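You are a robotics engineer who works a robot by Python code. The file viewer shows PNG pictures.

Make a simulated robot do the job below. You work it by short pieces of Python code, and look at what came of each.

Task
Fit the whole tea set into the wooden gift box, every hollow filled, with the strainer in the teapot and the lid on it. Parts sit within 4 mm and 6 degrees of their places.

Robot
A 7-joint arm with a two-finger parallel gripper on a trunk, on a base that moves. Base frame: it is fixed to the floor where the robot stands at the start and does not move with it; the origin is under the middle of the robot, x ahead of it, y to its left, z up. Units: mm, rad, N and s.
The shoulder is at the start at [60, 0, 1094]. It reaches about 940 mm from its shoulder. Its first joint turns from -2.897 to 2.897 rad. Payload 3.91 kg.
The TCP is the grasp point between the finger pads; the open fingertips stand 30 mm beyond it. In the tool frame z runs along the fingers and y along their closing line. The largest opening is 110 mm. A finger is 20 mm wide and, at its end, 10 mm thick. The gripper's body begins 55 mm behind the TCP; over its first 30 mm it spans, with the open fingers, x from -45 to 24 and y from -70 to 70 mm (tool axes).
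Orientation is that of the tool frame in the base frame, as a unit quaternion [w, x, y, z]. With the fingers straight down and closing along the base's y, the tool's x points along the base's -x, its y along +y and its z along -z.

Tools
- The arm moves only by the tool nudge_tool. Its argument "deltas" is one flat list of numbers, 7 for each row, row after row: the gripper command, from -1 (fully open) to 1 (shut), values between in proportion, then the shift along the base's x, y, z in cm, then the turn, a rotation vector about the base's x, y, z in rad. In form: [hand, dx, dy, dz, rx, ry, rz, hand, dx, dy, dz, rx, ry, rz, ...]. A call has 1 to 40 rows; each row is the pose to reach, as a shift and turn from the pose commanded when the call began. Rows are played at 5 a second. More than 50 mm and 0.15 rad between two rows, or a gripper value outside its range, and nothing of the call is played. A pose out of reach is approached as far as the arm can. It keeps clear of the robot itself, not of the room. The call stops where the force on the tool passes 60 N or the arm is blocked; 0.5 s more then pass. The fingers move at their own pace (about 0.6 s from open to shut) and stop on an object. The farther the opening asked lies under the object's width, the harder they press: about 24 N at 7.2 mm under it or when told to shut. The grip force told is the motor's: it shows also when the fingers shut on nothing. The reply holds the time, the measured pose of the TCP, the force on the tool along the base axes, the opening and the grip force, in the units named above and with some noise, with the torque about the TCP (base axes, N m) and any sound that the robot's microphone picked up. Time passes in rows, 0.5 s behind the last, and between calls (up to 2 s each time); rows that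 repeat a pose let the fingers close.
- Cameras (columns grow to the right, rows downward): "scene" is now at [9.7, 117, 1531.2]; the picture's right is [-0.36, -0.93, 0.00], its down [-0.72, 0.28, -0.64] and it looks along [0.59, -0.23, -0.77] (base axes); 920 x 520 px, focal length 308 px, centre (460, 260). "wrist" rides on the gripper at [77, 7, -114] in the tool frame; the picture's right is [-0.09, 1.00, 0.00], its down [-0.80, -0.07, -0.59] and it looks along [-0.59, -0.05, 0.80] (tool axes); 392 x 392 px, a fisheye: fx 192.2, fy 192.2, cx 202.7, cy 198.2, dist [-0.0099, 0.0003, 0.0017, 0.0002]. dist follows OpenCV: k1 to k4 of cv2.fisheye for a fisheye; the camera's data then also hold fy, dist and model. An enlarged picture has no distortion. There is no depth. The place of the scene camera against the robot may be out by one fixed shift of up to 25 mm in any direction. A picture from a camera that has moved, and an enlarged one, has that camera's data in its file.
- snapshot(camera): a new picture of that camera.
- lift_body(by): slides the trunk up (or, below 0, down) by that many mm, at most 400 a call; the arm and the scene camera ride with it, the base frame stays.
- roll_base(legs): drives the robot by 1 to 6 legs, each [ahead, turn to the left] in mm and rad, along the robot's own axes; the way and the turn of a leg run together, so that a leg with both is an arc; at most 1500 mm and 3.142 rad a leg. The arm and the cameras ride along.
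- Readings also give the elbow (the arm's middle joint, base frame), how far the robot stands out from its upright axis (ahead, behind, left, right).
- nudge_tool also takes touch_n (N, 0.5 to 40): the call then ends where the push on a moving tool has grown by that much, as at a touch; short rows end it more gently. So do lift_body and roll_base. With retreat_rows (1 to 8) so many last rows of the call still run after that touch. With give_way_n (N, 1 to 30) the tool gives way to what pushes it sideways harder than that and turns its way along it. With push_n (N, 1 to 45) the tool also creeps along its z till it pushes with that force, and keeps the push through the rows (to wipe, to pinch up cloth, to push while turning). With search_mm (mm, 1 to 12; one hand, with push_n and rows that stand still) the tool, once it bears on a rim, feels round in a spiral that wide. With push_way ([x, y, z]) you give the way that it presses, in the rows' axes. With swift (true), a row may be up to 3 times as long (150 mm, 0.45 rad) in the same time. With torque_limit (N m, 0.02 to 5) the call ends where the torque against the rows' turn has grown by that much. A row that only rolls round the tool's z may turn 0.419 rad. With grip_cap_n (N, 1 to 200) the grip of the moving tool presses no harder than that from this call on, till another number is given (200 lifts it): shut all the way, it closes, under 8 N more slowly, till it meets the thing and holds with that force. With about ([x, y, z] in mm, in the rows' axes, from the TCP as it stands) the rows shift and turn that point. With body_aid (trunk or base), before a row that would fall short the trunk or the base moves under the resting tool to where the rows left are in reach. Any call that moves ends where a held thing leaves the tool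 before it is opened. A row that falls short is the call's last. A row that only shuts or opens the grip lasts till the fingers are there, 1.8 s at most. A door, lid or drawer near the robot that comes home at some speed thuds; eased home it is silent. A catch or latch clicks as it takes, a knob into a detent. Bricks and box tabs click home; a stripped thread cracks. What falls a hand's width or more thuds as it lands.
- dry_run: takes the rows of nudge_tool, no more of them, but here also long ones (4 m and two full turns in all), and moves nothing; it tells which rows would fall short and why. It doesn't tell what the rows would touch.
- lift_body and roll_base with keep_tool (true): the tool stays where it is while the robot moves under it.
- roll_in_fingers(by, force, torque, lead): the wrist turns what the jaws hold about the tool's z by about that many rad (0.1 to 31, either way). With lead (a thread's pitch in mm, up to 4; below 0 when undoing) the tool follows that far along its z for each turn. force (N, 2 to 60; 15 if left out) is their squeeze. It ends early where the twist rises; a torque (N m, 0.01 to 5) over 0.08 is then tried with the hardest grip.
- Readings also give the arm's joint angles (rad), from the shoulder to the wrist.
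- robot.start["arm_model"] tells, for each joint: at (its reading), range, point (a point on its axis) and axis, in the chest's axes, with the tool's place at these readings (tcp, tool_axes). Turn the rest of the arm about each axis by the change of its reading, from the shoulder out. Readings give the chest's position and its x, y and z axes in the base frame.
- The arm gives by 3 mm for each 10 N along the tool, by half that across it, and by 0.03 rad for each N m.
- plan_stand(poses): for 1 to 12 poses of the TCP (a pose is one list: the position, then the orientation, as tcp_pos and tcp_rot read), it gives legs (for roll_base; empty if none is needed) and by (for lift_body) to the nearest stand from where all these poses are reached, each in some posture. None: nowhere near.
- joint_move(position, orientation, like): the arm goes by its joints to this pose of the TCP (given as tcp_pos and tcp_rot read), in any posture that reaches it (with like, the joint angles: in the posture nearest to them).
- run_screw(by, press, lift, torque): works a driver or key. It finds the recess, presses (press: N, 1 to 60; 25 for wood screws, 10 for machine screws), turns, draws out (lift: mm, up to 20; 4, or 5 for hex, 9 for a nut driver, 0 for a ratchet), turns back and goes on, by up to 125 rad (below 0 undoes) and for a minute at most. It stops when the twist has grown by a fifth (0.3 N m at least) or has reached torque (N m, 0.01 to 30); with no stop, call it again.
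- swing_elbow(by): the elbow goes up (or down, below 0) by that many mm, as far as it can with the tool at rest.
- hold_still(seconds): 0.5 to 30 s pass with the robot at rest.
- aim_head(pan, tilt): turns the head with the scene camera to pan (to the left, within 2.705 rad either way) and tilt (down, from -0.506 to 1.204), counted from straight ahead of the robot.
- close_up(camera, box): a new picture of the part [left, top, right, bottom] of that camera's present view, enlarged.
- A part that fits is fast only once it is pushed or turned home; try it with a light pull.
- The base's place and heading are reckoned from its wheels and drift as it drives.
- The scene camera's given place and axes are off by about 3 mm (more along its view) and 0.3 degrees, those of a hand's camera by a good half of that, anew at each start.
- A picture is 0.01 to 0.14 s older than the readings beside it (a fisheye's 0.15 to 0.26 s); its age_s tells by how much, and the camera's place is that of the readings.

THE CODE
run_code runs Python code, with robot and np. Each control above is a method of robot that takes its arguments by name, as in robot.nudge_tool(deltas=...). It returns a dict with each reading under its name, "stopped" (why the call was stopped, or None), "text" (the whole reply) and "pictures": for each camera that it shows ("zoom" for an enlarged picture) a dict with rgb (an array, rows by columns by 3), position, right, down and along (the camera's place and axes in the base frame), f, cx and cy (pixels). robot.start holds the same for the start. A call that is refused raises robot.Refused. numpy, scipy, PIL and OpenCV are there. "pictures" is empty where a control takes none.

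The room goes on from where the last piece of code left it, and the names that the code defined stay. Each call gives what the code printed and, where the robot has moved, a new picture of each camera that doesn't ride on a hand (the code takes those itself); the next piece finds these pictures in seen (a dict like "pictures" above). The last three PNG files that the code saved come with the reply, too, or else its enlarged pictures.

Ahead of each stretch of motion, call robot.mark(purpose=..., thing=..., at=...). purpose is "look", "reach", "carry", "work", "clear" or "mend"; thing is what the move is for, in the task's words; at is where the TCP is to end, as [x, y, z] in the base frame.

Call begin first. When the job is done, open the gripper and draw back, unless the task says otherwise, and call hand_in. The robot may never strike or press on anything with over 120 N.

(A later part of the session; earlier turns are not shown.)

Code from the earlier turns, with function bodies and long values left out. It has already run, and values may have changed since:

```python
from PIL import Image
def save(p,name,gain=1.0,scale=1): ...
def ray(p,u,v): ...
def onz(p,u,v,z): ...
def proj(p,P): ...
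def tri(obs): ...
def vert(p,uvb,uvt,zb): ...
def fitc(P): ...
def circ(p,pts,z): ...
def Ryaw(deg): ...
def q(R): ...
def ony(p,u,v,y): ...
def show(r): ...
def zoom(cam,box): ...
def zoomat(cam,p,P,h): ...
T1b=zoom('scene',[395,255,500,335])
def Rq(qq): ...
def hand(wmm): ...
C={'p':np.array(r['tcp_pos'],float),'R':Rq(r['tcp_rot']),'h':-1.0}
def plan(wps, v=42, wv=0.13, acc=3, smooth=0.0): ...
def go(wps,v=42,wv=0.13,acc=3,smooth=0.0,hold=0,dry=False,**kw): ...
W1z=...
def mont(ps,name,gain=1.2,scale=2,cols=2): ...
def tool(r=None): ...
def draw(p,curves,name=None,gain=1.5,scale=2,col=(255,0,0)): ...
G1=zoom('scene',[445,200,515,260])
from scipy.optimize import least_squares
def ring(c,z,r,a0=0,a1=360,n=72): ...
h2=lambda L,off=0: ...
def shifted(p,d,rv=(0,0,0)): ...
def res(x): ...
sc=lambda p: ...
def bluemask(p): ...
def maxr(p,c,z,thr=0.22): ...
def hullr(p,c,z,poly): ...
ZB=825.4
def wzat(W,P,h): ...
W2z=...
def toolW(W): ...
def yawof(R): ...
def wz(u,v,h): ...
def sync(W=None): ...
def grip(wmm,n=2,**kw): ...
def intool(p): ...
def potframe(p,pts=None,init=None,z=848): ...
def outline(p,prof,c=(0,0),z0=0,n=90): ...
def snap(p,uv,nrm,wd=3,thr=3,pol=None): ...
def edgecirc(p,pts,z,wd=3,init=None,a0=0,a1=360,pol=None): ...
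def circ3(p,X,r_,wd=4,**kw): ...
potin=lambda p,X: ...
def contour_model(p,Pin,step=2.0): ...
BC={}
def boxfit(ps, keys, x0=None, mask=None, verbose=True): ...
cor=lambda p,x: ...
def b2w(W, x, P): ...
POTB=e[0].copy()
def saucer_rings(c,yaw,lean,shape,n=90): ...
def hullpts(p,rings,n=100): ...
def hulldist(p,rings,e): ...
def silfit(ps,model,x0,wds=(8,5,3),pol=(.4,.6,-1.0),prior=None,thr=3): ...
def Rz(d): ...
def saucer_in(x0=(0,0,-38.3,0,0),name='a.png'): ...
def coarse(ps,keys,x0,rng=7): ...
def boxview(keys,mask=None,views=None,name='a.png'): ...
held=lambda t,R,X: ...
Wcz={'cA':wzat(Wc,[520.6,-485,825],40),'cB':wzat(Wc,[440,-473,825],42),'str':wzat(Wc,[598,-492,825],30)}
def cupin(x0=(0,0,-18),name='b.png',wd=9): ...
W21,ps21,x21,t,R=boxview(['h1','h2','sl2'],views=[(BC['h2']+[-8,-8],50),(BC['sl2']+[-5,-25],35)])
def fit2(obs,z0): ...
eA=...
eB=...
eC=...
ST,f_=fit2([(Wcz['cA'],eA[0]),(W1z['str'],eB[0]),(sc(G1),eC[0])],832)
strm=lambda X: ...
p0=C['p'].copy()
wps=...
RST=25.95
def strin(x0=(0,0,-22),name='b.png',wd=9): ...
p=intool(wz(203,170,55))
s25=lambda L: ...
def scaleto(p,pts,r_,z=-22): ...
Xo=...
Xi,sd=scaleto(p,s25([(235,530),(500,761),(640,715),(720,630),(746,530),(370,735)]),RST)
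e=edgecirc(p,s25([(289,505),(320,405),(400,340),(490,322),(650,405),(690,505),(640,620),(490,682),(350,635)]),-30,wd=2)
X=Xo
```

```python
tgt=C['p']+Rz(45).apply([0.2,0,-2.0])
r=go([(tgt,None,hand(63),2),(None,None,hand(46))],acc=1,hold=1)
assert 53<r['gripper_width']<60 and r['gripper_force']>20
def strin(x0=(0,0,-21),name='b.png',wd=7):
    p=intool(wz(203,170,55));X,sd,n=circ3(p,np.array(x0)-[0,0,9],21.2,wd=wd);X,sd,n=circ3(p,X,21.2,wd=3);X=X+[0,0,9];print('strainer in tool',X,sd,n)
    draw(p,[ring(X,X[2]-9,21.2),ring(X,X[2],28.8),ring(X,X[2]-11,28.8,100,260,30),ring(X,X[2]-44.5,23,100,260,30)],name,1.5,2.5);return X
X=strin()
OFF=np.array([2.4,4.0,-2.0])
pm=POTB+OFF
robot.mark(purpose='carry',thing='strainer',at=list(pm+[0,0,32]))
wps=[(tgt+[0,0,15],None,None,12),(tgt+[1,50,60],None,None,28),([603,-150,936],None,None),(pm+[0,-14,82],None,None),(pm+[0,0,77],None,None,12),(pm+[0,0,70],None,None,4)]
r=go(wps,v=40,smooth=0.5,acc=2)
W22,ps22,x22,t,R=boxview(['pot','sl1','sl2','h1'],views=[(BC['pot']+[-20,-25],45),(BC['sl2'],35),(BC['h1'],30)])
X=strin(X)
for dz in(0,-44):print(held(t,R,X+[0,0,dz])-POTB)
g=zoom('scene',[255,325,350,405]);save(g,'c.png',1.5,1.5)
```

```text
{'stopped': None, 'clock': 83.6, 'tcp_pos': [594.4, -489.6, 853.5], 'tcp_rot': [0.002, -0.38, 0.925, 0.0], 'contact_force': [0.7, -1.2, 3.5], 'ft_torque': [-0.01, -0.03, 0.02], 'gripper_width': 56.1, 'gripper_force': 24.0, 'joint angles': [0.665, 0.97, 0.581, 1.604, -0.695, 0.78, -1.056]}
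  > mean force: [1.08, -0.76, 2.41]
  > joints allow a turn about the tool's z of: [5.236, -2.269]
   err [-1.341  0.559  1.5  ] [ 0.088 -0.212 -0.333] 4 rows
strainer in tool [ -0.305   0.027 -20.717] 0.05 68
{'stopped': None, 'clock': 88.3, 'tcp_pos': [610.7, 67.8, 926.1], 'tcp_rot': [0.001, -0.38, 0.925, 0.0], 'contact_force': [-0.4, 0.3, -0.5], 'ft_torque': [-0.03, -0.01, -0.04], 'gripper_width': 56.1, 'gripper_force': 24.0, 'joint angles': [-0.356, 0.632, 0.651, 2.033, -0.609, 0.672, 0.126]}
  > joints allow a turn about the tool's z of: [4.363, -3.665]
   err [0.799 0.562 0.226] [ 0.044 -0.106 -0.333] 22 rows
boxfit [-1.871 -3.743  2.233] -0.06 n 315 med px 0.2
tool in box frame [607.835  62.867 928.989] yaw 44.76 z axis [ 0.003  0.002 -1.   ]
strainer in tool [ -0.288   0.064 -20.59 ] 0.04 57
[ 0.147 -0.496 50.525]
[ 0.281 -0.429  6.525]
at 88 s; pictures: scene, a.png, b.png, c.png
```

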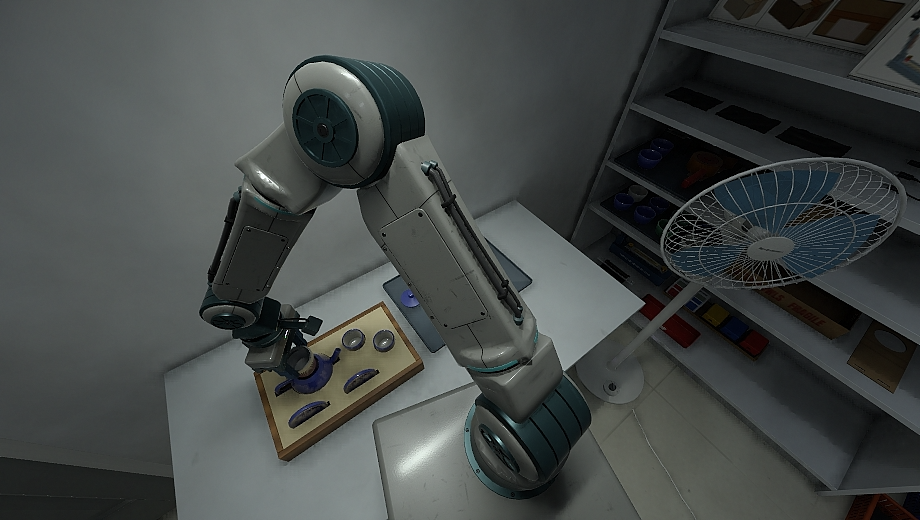

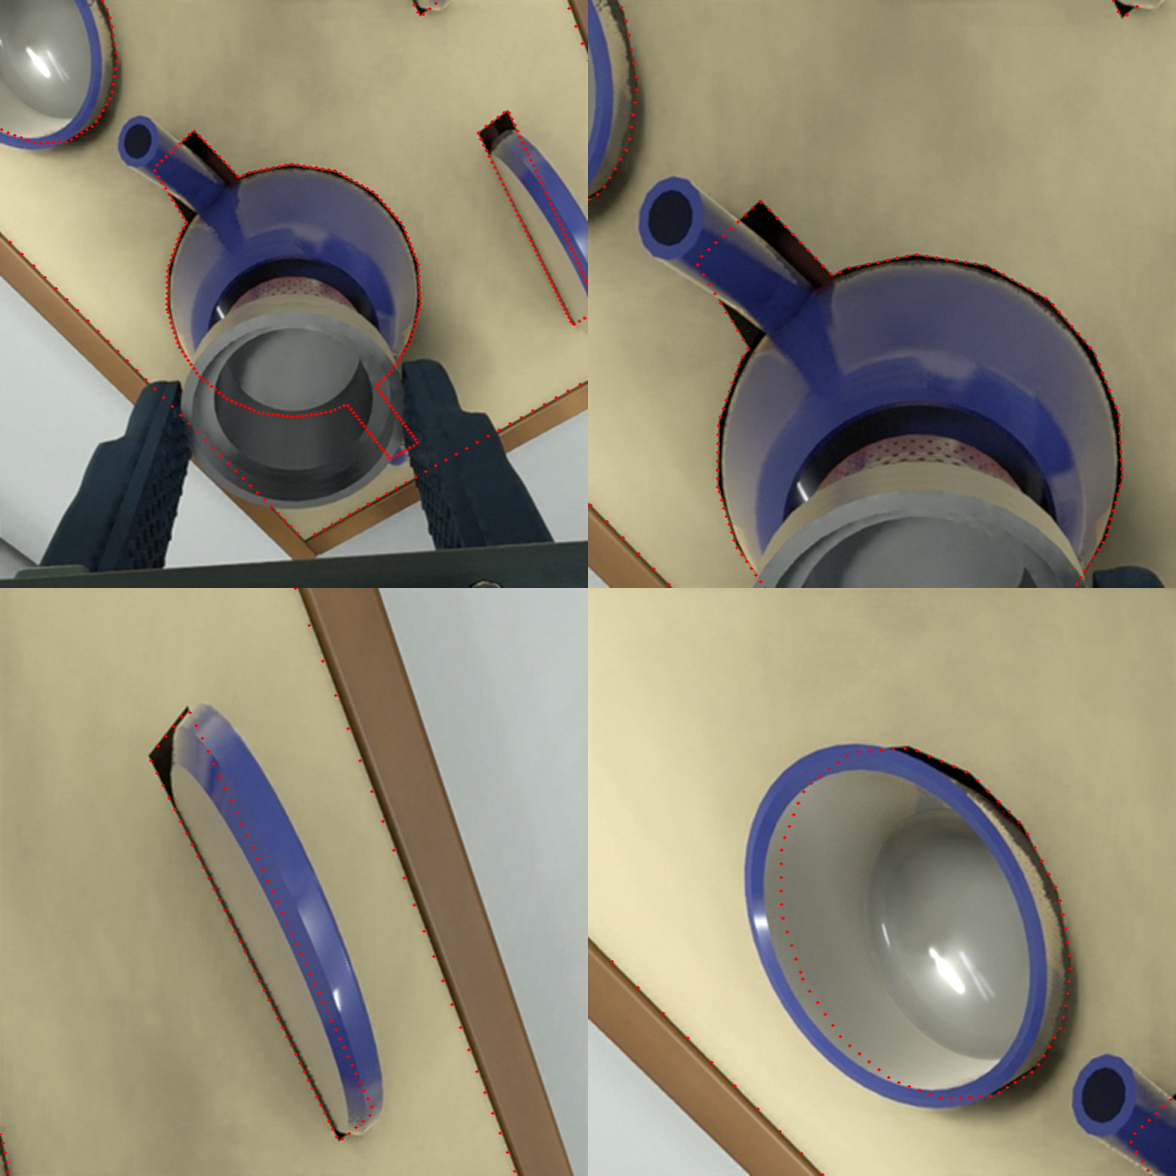

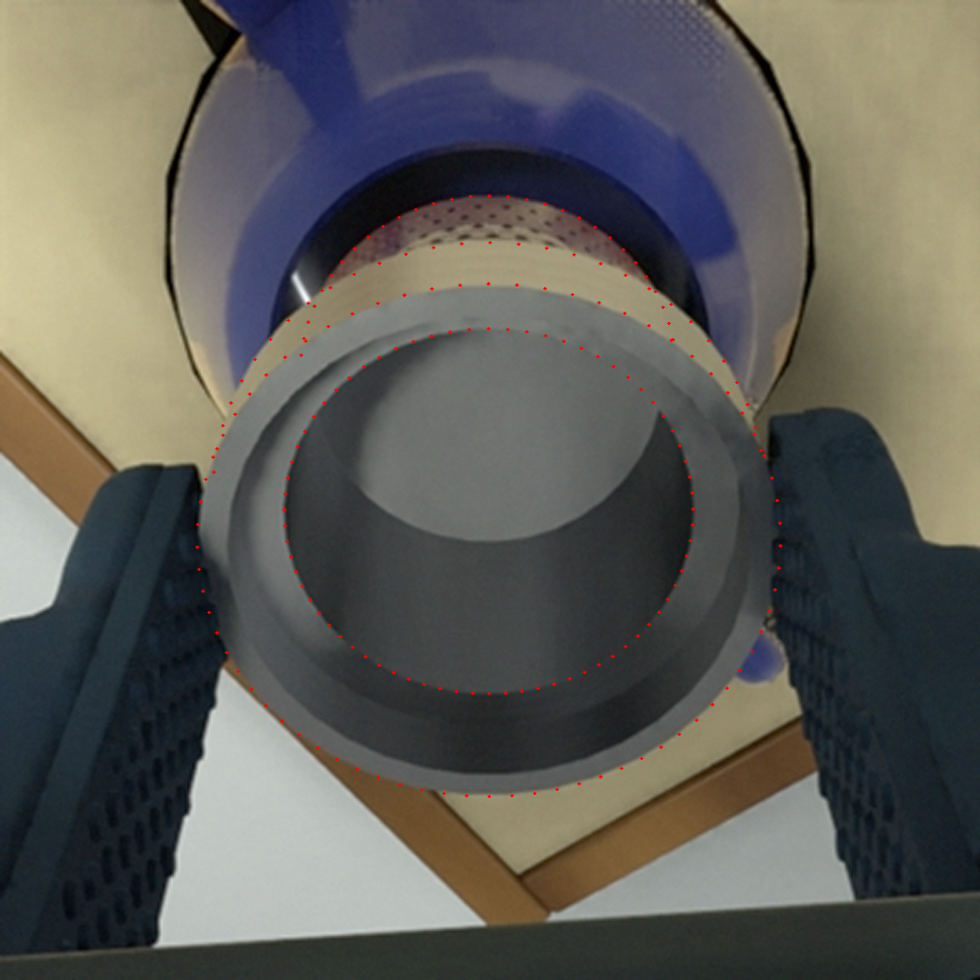

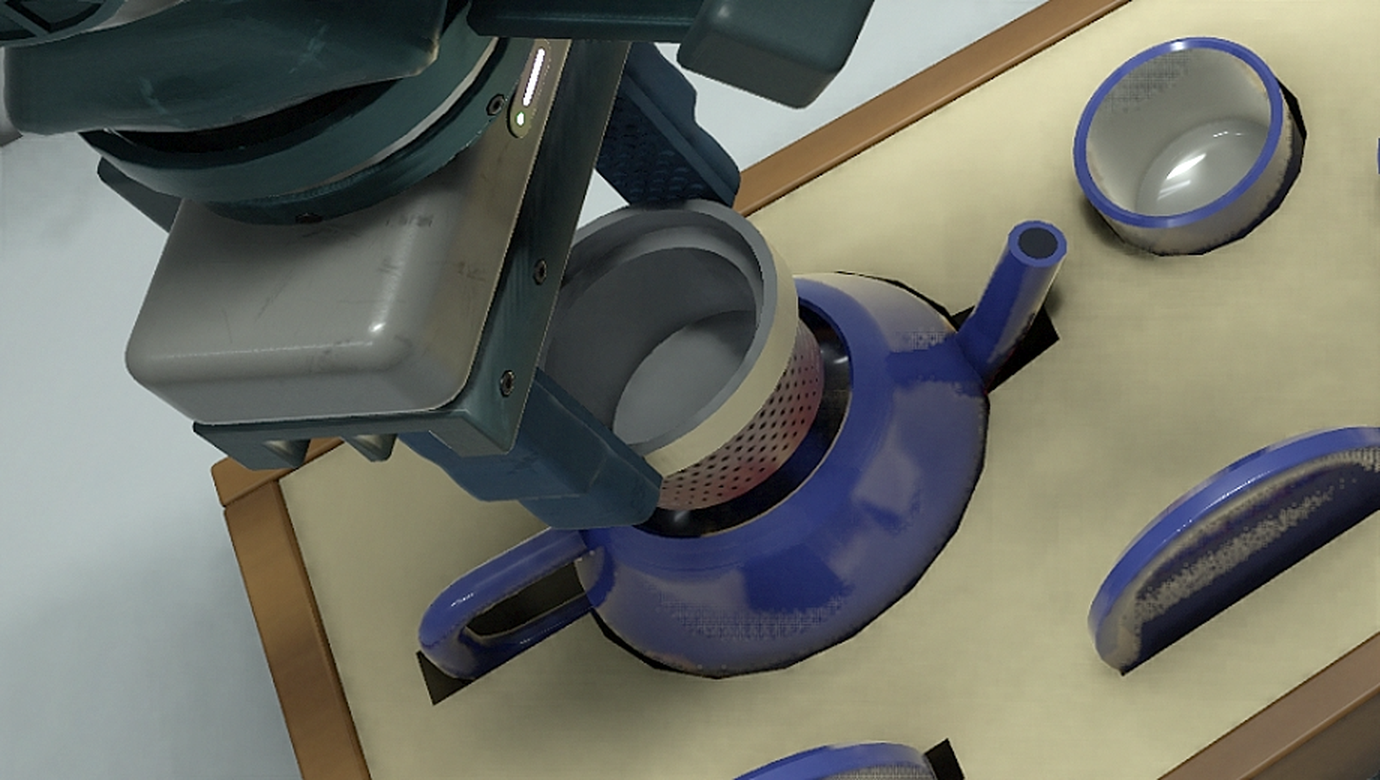

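```python
p0=C['p']+[-0.4,-0.3,0]
r=go([(p0+[0,0,-4],None,None,4),(p0+[0,0,-34],None,None,5),(p0+[0,0,-42],None,None,2)],acc=1,touch_n=4)
W23,ps23,x23,t,R=boxview(['pot','sl1','sl2','h1'],views=[(BC['pot']+[-20,-25],50),(BC['sl2'],35),(BC['h1'],30)])
X=strin(X)
for dz in(0,-44):print(held(t,R,X+[0,0,dz])-POTB)
STB=held(t,R,X);print(p0)
g=zoom('scene',[255,325,350,405]);save(g,'c.png',1.5,1.5)
# lid, from earlier pictures
def lidm(x,i=0):
    c=x[:3]+(x[6+3*i:9+3*i] if i else 0);return [ring(c,c[2],x[3]),ring(c,c[2]-x[4],x[3])]
ps=[W1z['lid'],W2z['lid'],sc(T1b)]
xl=silfit(ps,lidm,[598.1,-230.5,798,29.3,3,0,0,0,0]+[0]*6,wds=(8,5,3,3),prior=lambda x:x[5:]*1.0);print(xl)
def lidall(c,RL):return [ring(c,c[2],RL),ring(c,c[2]+19,8.5,n=30),ring(c,c[2]+8,8.5,n=30)]
ims=[draw(p,lidall(xl[:3]+(xl[6+3*i:9+3*i] if i else 0),xl[3]),None,1.5,2) for i,p in enumerate(ps)]
Image.fromarray(np.hstack([ims[1],ims[2][200:984,100:884]])).save('b.png')
```

```text
{'stopped': "stopped in row 12: the force on the tool changed by as much as was asked; the commanded pose now lies on the row's line, as far along as the tool got", 'clock': 91.2, 'tcp_pos': [608.8, 67.7, 889.5], 'tcp_rot': [0.001, -0.38, 0.925, 0.0], 'contact_force': [-0.2, -0.7, 0.7], 'ft_torque': [0.06, 0.01, -0.03], 'gripper_width': 56.1, 'gripper_force': 23.9, 'joint angles': [-0.398, 0.703, 0.597, 2.044, -0.695, 0.6, 0.197]}
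  > joints allow a turn about the tool's z of: [4.363, -3.665]
  > stopped in row 12: the force on the tool changed by as much as was asked; the commanded pose now lies on the row's line, as far along as the tool got
   err [-0.701  0.762  5.626] [ 0.044 -0.106 -0.333] 13 rows
boxfit [-1.342 -4.882  1.314] 0.02 n 277 med px 0.19
tool in box frame [606.659  62.907 890.988] yaw 44.77 z axis [ 0.004  0.005 -1.   ]
strainer in tool [ -0.268   0.071 -20.541] 0.04 57
[-1.001 -0.37  12.571]
[ -0.828  -0.159 -31.428]
[609.501  66.938 925.874]
silfit n [96, 87, 100] med 0.03
[ 598.589 -231.034  799.061   29.646    0.484   -0.       0.       0.      -0.       0.068    0.587   -1.413    0.058    0.602   -0.911]
at 91 s; pictures: scene, a.png, c.png, b.png
```

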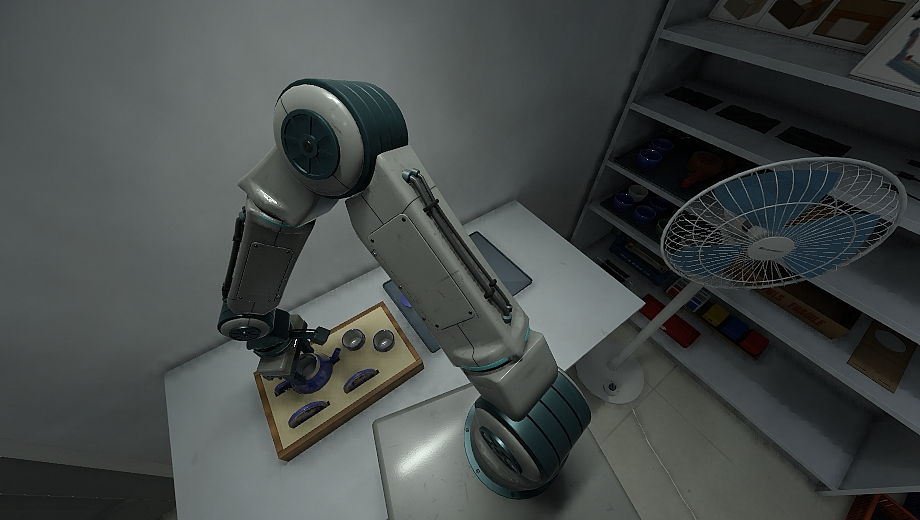

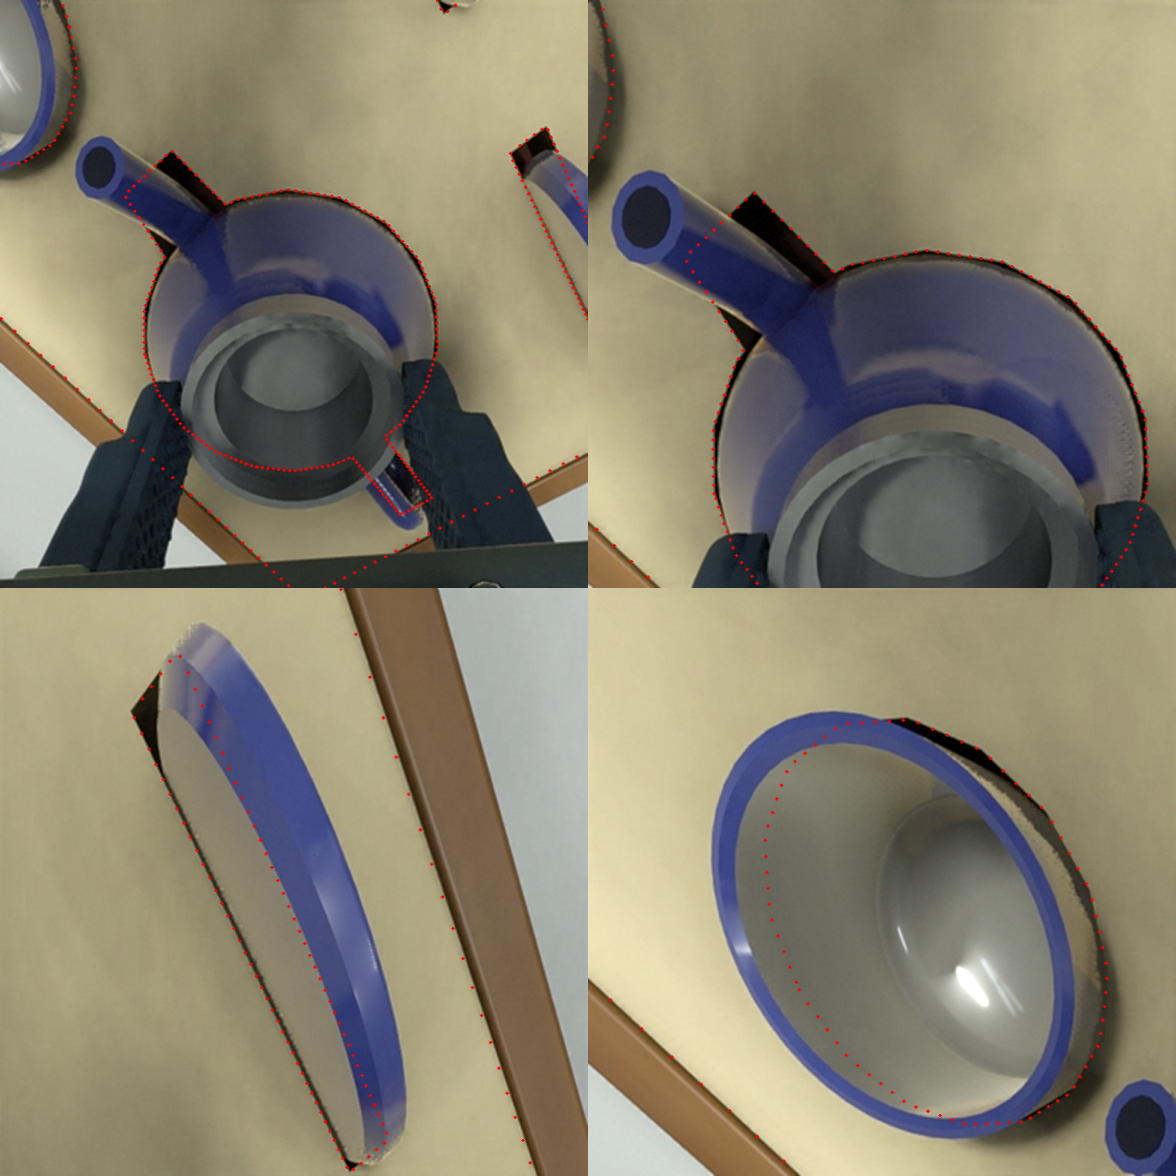

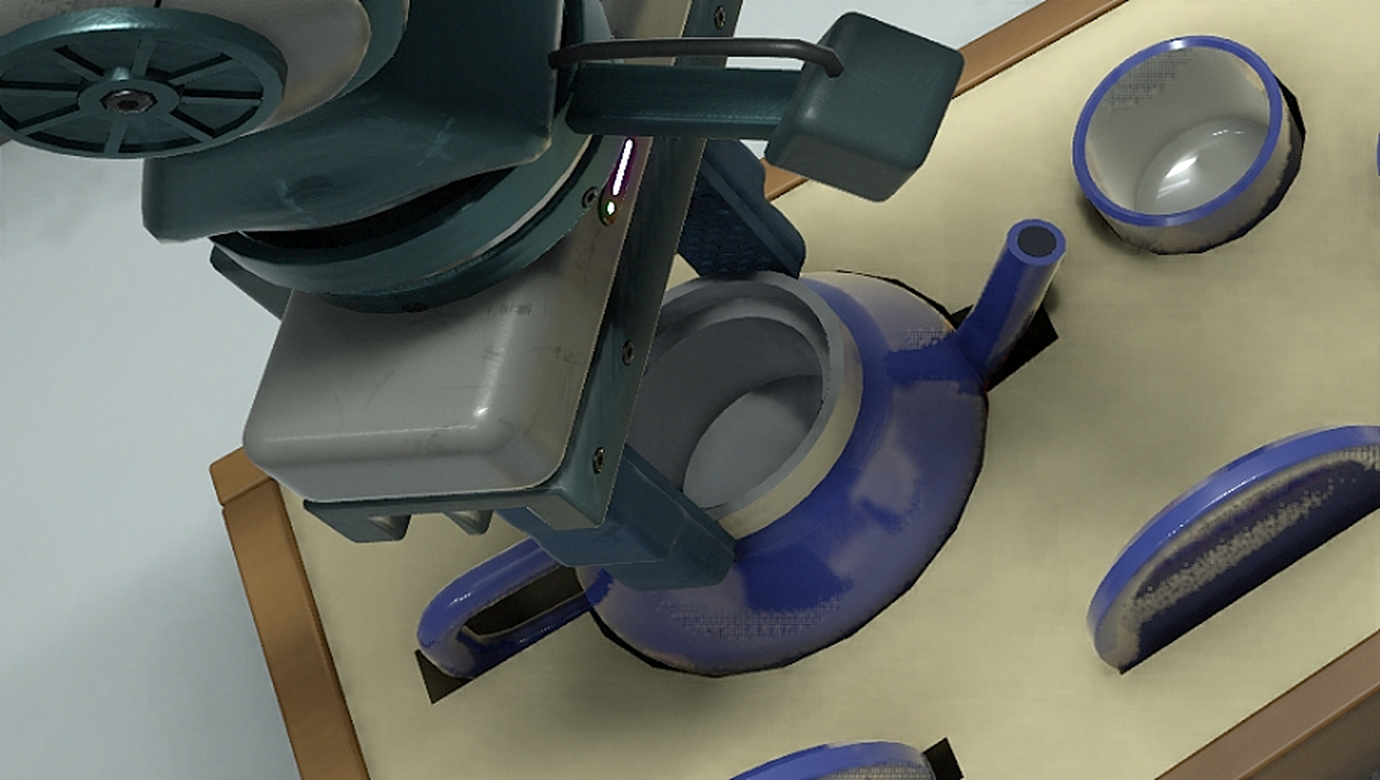

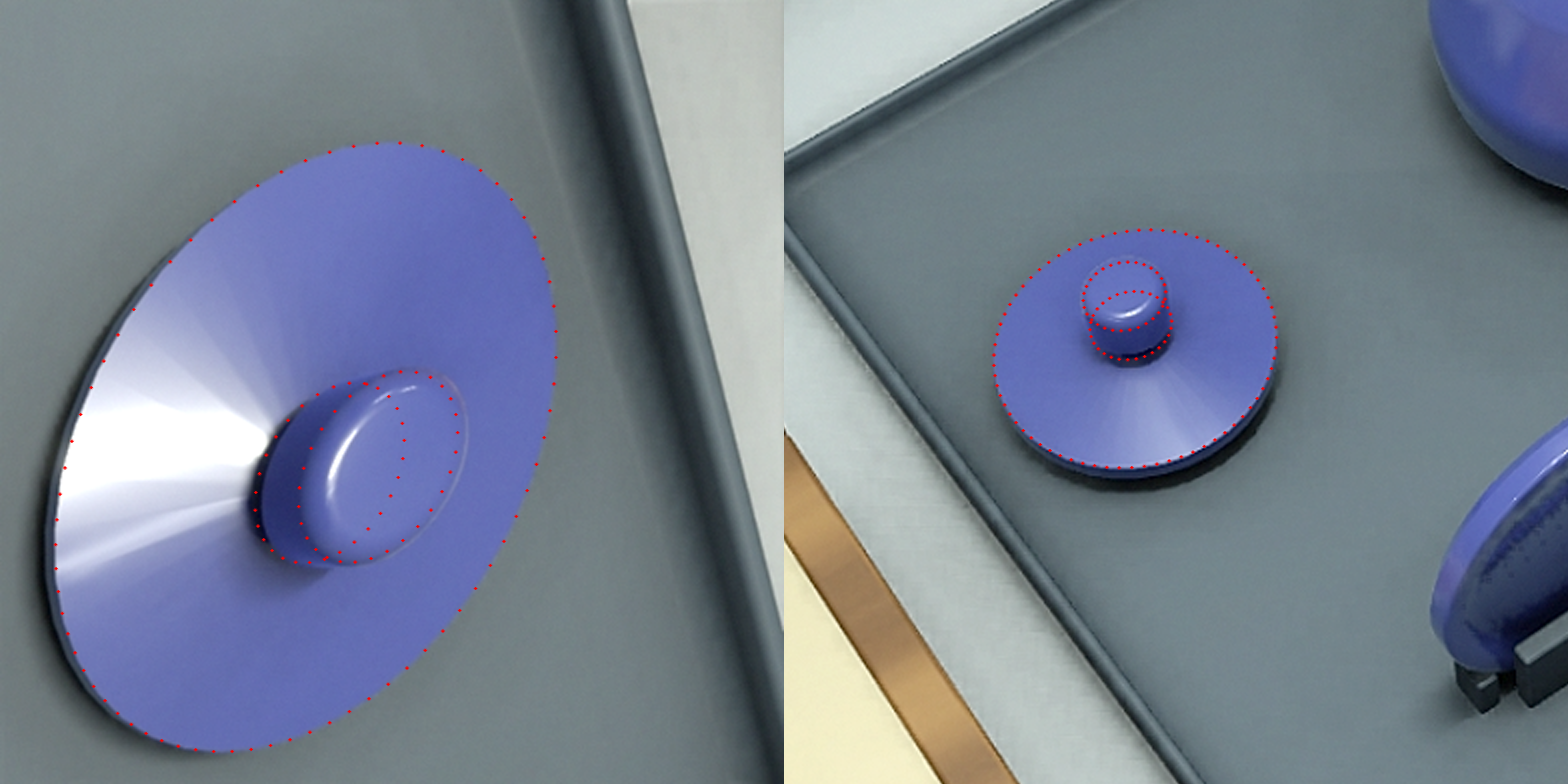

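```python
C['p']=np.array([609.2,67.3,888.8]);C['R']=Ryaw(45);p0=C['p'].copy()
robot.mark(purpose='clear',thing='strainer',at=list(p0+[0,0,26]))
r=grip(72,1)
robot.mark(purpose='reach',thing='lid',at=[598.6,-230.7,839])
wps=[(p0+[0,0,26],None,None,20),([605,-40,912],None,None),([598.6,-230.7,872],None,hand(36)),([598.6,-230.7,847],None,None,14),([598.6,-230.7,841],None,None,4)]
r=go(wps,v=42,smooth=0.5,acc=2)
RL=29.65
def lidin(x0=(0,0,-43),name='b.png',wd=9):
    p=intool(wz(203,160,55));X,sd,n=circ3(p,x0,RL,wd=wd,pol=(.2,.3,-1));X,sd,n=circ3(p,X,RL,wd=3,pol=(.2,.3,-1));print('lid in tool',X,sd,n)
    draw(p,[ring(X,X[2],RL),ring(X,X[2]+19.5,8.7,n=30),ring(X,X[2]+9,8.7,100,260,n=15)],name,1.5,2.5);return X
X=lidin()
g=zoom('scene',[265,335,360,410]);save(g,'c.png',1.5,1.5)
```

```text
{'stopped': None, 'clock': 91.7, 'tcp_pos': [609.5, 67.1, 888.1], 'tcp_rot': [0.001, -0.38, 0.925, 0.0], 'contact_force': [-1.0, 0.4, 0.1], 'ft_torque': [0.05, 0.01, 0.02], 'gripper_width': 72.2, 'gripper_force': 0.0, 'joint angles': [-0.396, 0.703, 0.597, 2.042, -0.695, 0.602, 0.195]}
  > mean force: [0.33, -0.11, 0.03]
  > joints allow a turn about the tool's z of: [4.363, -3.665]
{'stopped': None, 'clock': 94.6, 'tcp_pos': [599.5, -230.8, 842.0], 'tcp_rot': [0.002, -0.382, 0.924, 0.0], 'contact_force': [0.8, 0.3, -0.1], 'ft_torque': [0.01, 0.03, -0.01], 'gripper_width': 36.1, 'gripper_force': 0.1, 'joint angles': [0.232, 0.766, 0.501, 2.101, -0.817, 0.473, -0.382]}
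  > joints allow a turn about the tool's z of: [5.061, -2.967]
   err [ 0.9 -0.1  1. ] [ 0.088 -0.212 -0.078] 14 rows
lid in tool [  2.193   0.82  -49.304] 0.04 51
at 95 s; pictures: scene, b.png, c.png
```

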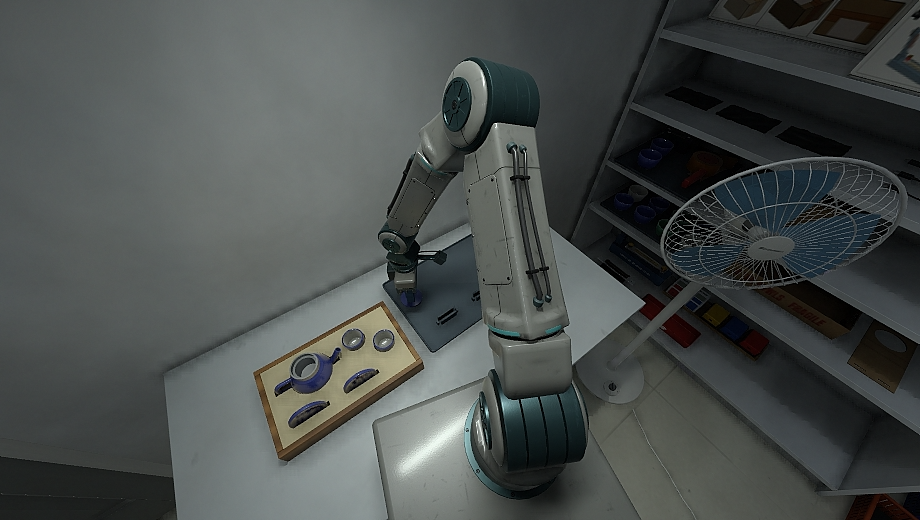

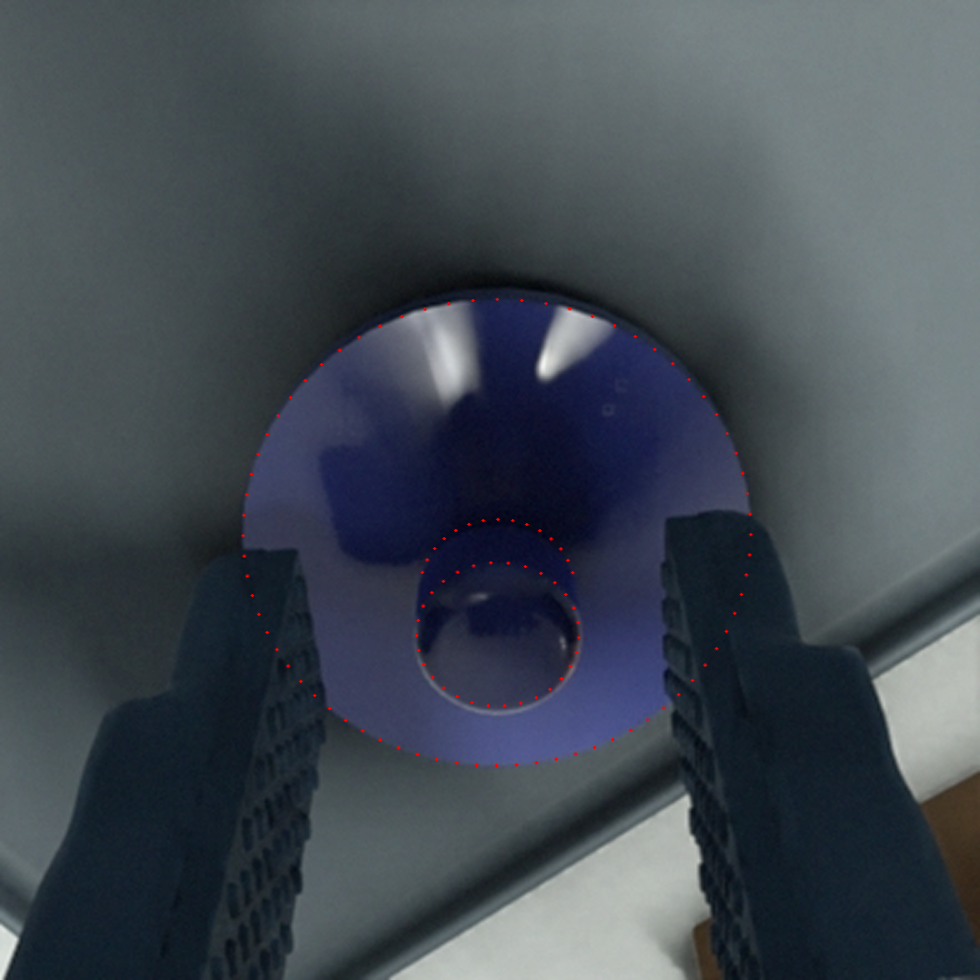

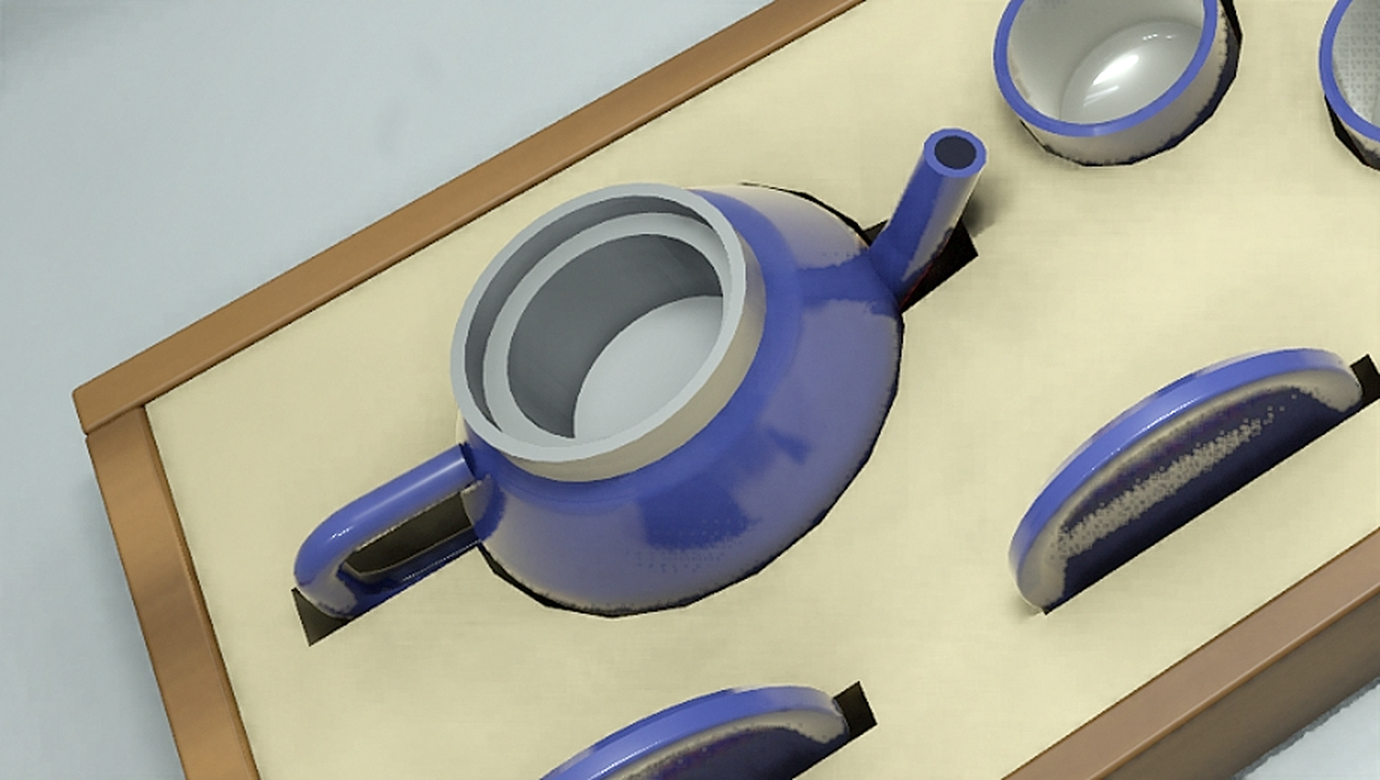

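```python
tgt=C['p']+Rz(45).apply([1.2,0.7,-5.0])
r=go([(tgt,None,hand(26),3)],acc=1)
X=lidin((1,0,-43))
g=zoom('scene',[385,270,440,315]);save(g,'c.png',2,1)
```

```text
{'stopped': None, 'clock': 95.8, 'tcp_pos': [599.6, -227.4, 837.0], 'tcp_rot': [0.002, -0.381, 0.925, 0.0], 'contact_force': [0.5, 0.2, -0.1], 'ft_torque': [0.01, 0.0, 0.01], 'gripper_width': 25.3, 'gripper_force': 0.2, 'joint angles': [0.22, 0.775, 0.489, 2.1, -0.826, 0.463, -0.37]}
  > joints allow a turn about the tool's z of: [5.061, -2.967]
   err [0.646 1.956 1.   ] [ 0.088 -0.212 -0.227] 3 rows
lid in tool [  0.78   -0.07  -41.263] 0.05 53
at 96 s; pictures: scene, b.png, c.png
```

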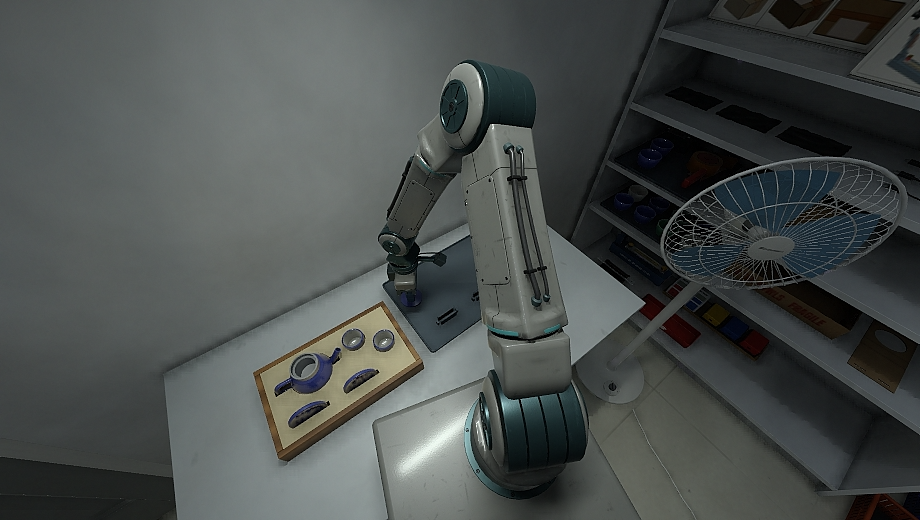

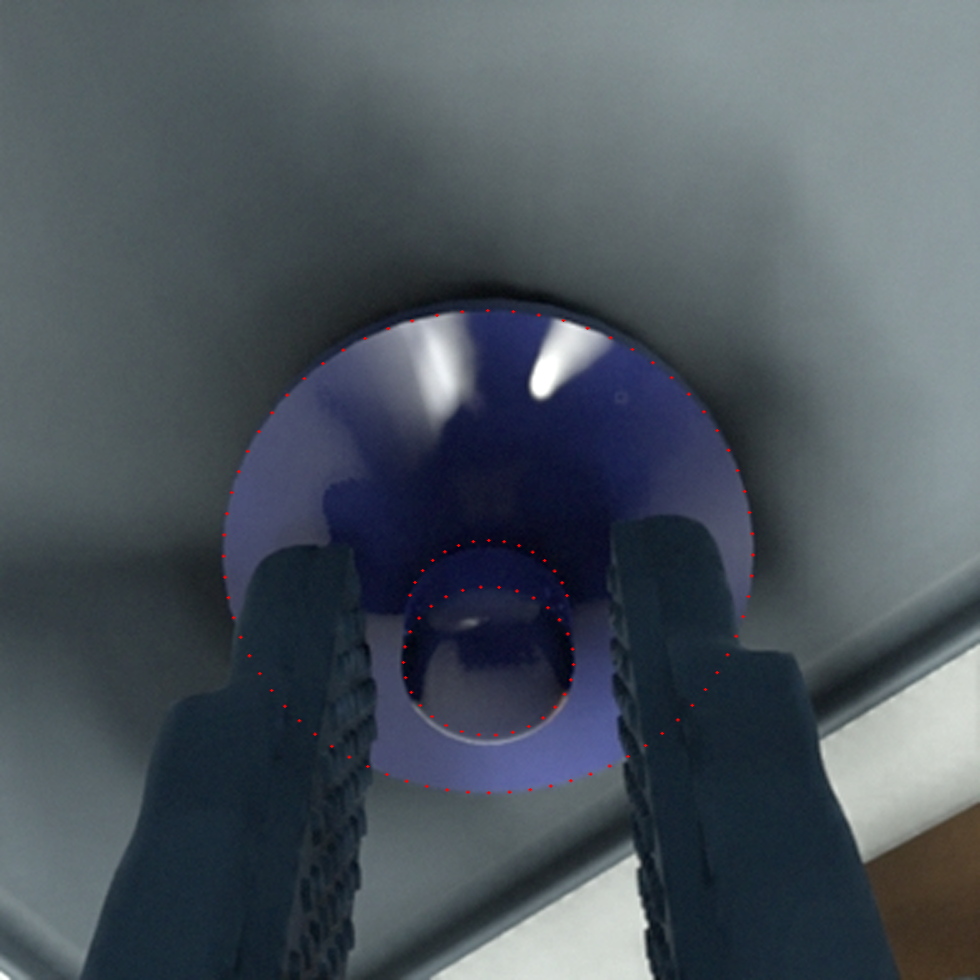

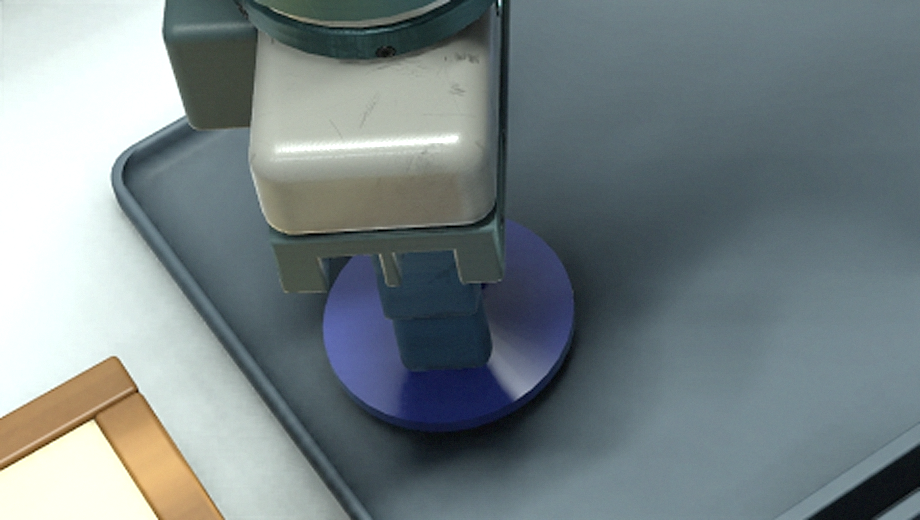

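```python
tgt=C['p']+[0,0,-0.5]
r=go([(tgt,None,hand(20),1),(None,None,hand(6))],acc=1,hold=1)
assert 13<r['gripper_width']<20 and r['gripper_force']>20
X=lidin(X)
OFF=np.array([2.2,4.2,-2.0])
pm=STB+OFF-Rz(45).apply([X[0],X[1],0])
robot.mark(purpose='carry',thing='lid',at=list(pm+[0,0,44]))
wps=[(tgt+[0,0,15],None,None,12),(tgt+[0,20,60],None,None,28),([603,-90,932],None,None),(pm+[0,-14,68],None,None),(pm+[0,0,63],None,None,12),(pm+[0,0,56],None,None,3)]
r=go(wps,v=36,smooth=0.5,acc=2)
W24,ps24,x24,t,R=boxview(['pot','sl1','sl2','h1'],views=[(BC['pot']+[-20,-25],45),(BC['sl2'],35),(BC['h1'],30)])
X=lidin(X,wd=4)
for dz in(0,-11):print(held(t,R,X+[0,0,dz])-STB)
g=zoom('scene',[255,325,350,405]);save(g,'c.png',1.5,1.5)
```

```text
{'stopped': None, 'clock': 96.8, 'tcp_pos': [599.8, -227.5, 836.9], 'tcp_rot': [0.002, -0.381, 0.925, 0.0], 'contact_force': [0.2, 0.1, 2.8], 'ft_torque': [0.02, 0.0, 0.0], 'gripper_width': 16.7, 'gripper_force': 23.8, 'joint angles': [0.22, 0.777, 0.489, 2.1, -0.826, 0.463, -0.37]}
  > joints allow a turn about the tool's z of: [5.061, -2.967]
   err [0.846 1.856 1.4  ] [ 0.088 -0.212 -0.227] 3 rows
lid in tool [  0.716   0.092 -40.923] 0.04 51
{'stopped': None, 'clock': 100.5, 'tcp_pos': [608.4, 66.6, 925.6], 'tcp_rot': [0.001, -0.381, 0.925, -0.001], 'contact_force': [0.3, 0.4, -0.3], 'ft_torque': [0.0, 0.02, -0.04], 'gripper_width': 16.7, 'gripper_force': 24.0, 'joint angles': [-0.344, 0.635, 0.667, 2.04, -0.628, 0.675, 0.14]}
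  > joints allow a turn about the tool's z of: [4.363, -3.665]
   err [0.142 0.103 1.155] [-0.062 -0.15  -0.227] 17 rows
boxfit [-1.645 -4.684  2.024] -0.05 n 333 med px 0.19
tool in box frame [605.947  61.79  927.597] yaw 44.88 z axis [ 0.002  0.001 -1.   ]
lid in tool [  1.199   0.148 -42.714] 0.08 32
[ 0.279 -0.083 14.44 ]
[ 0.302 -0.072  3.44 ]
at 100 s; pictures: scene, a.png, b.png, c.png
```

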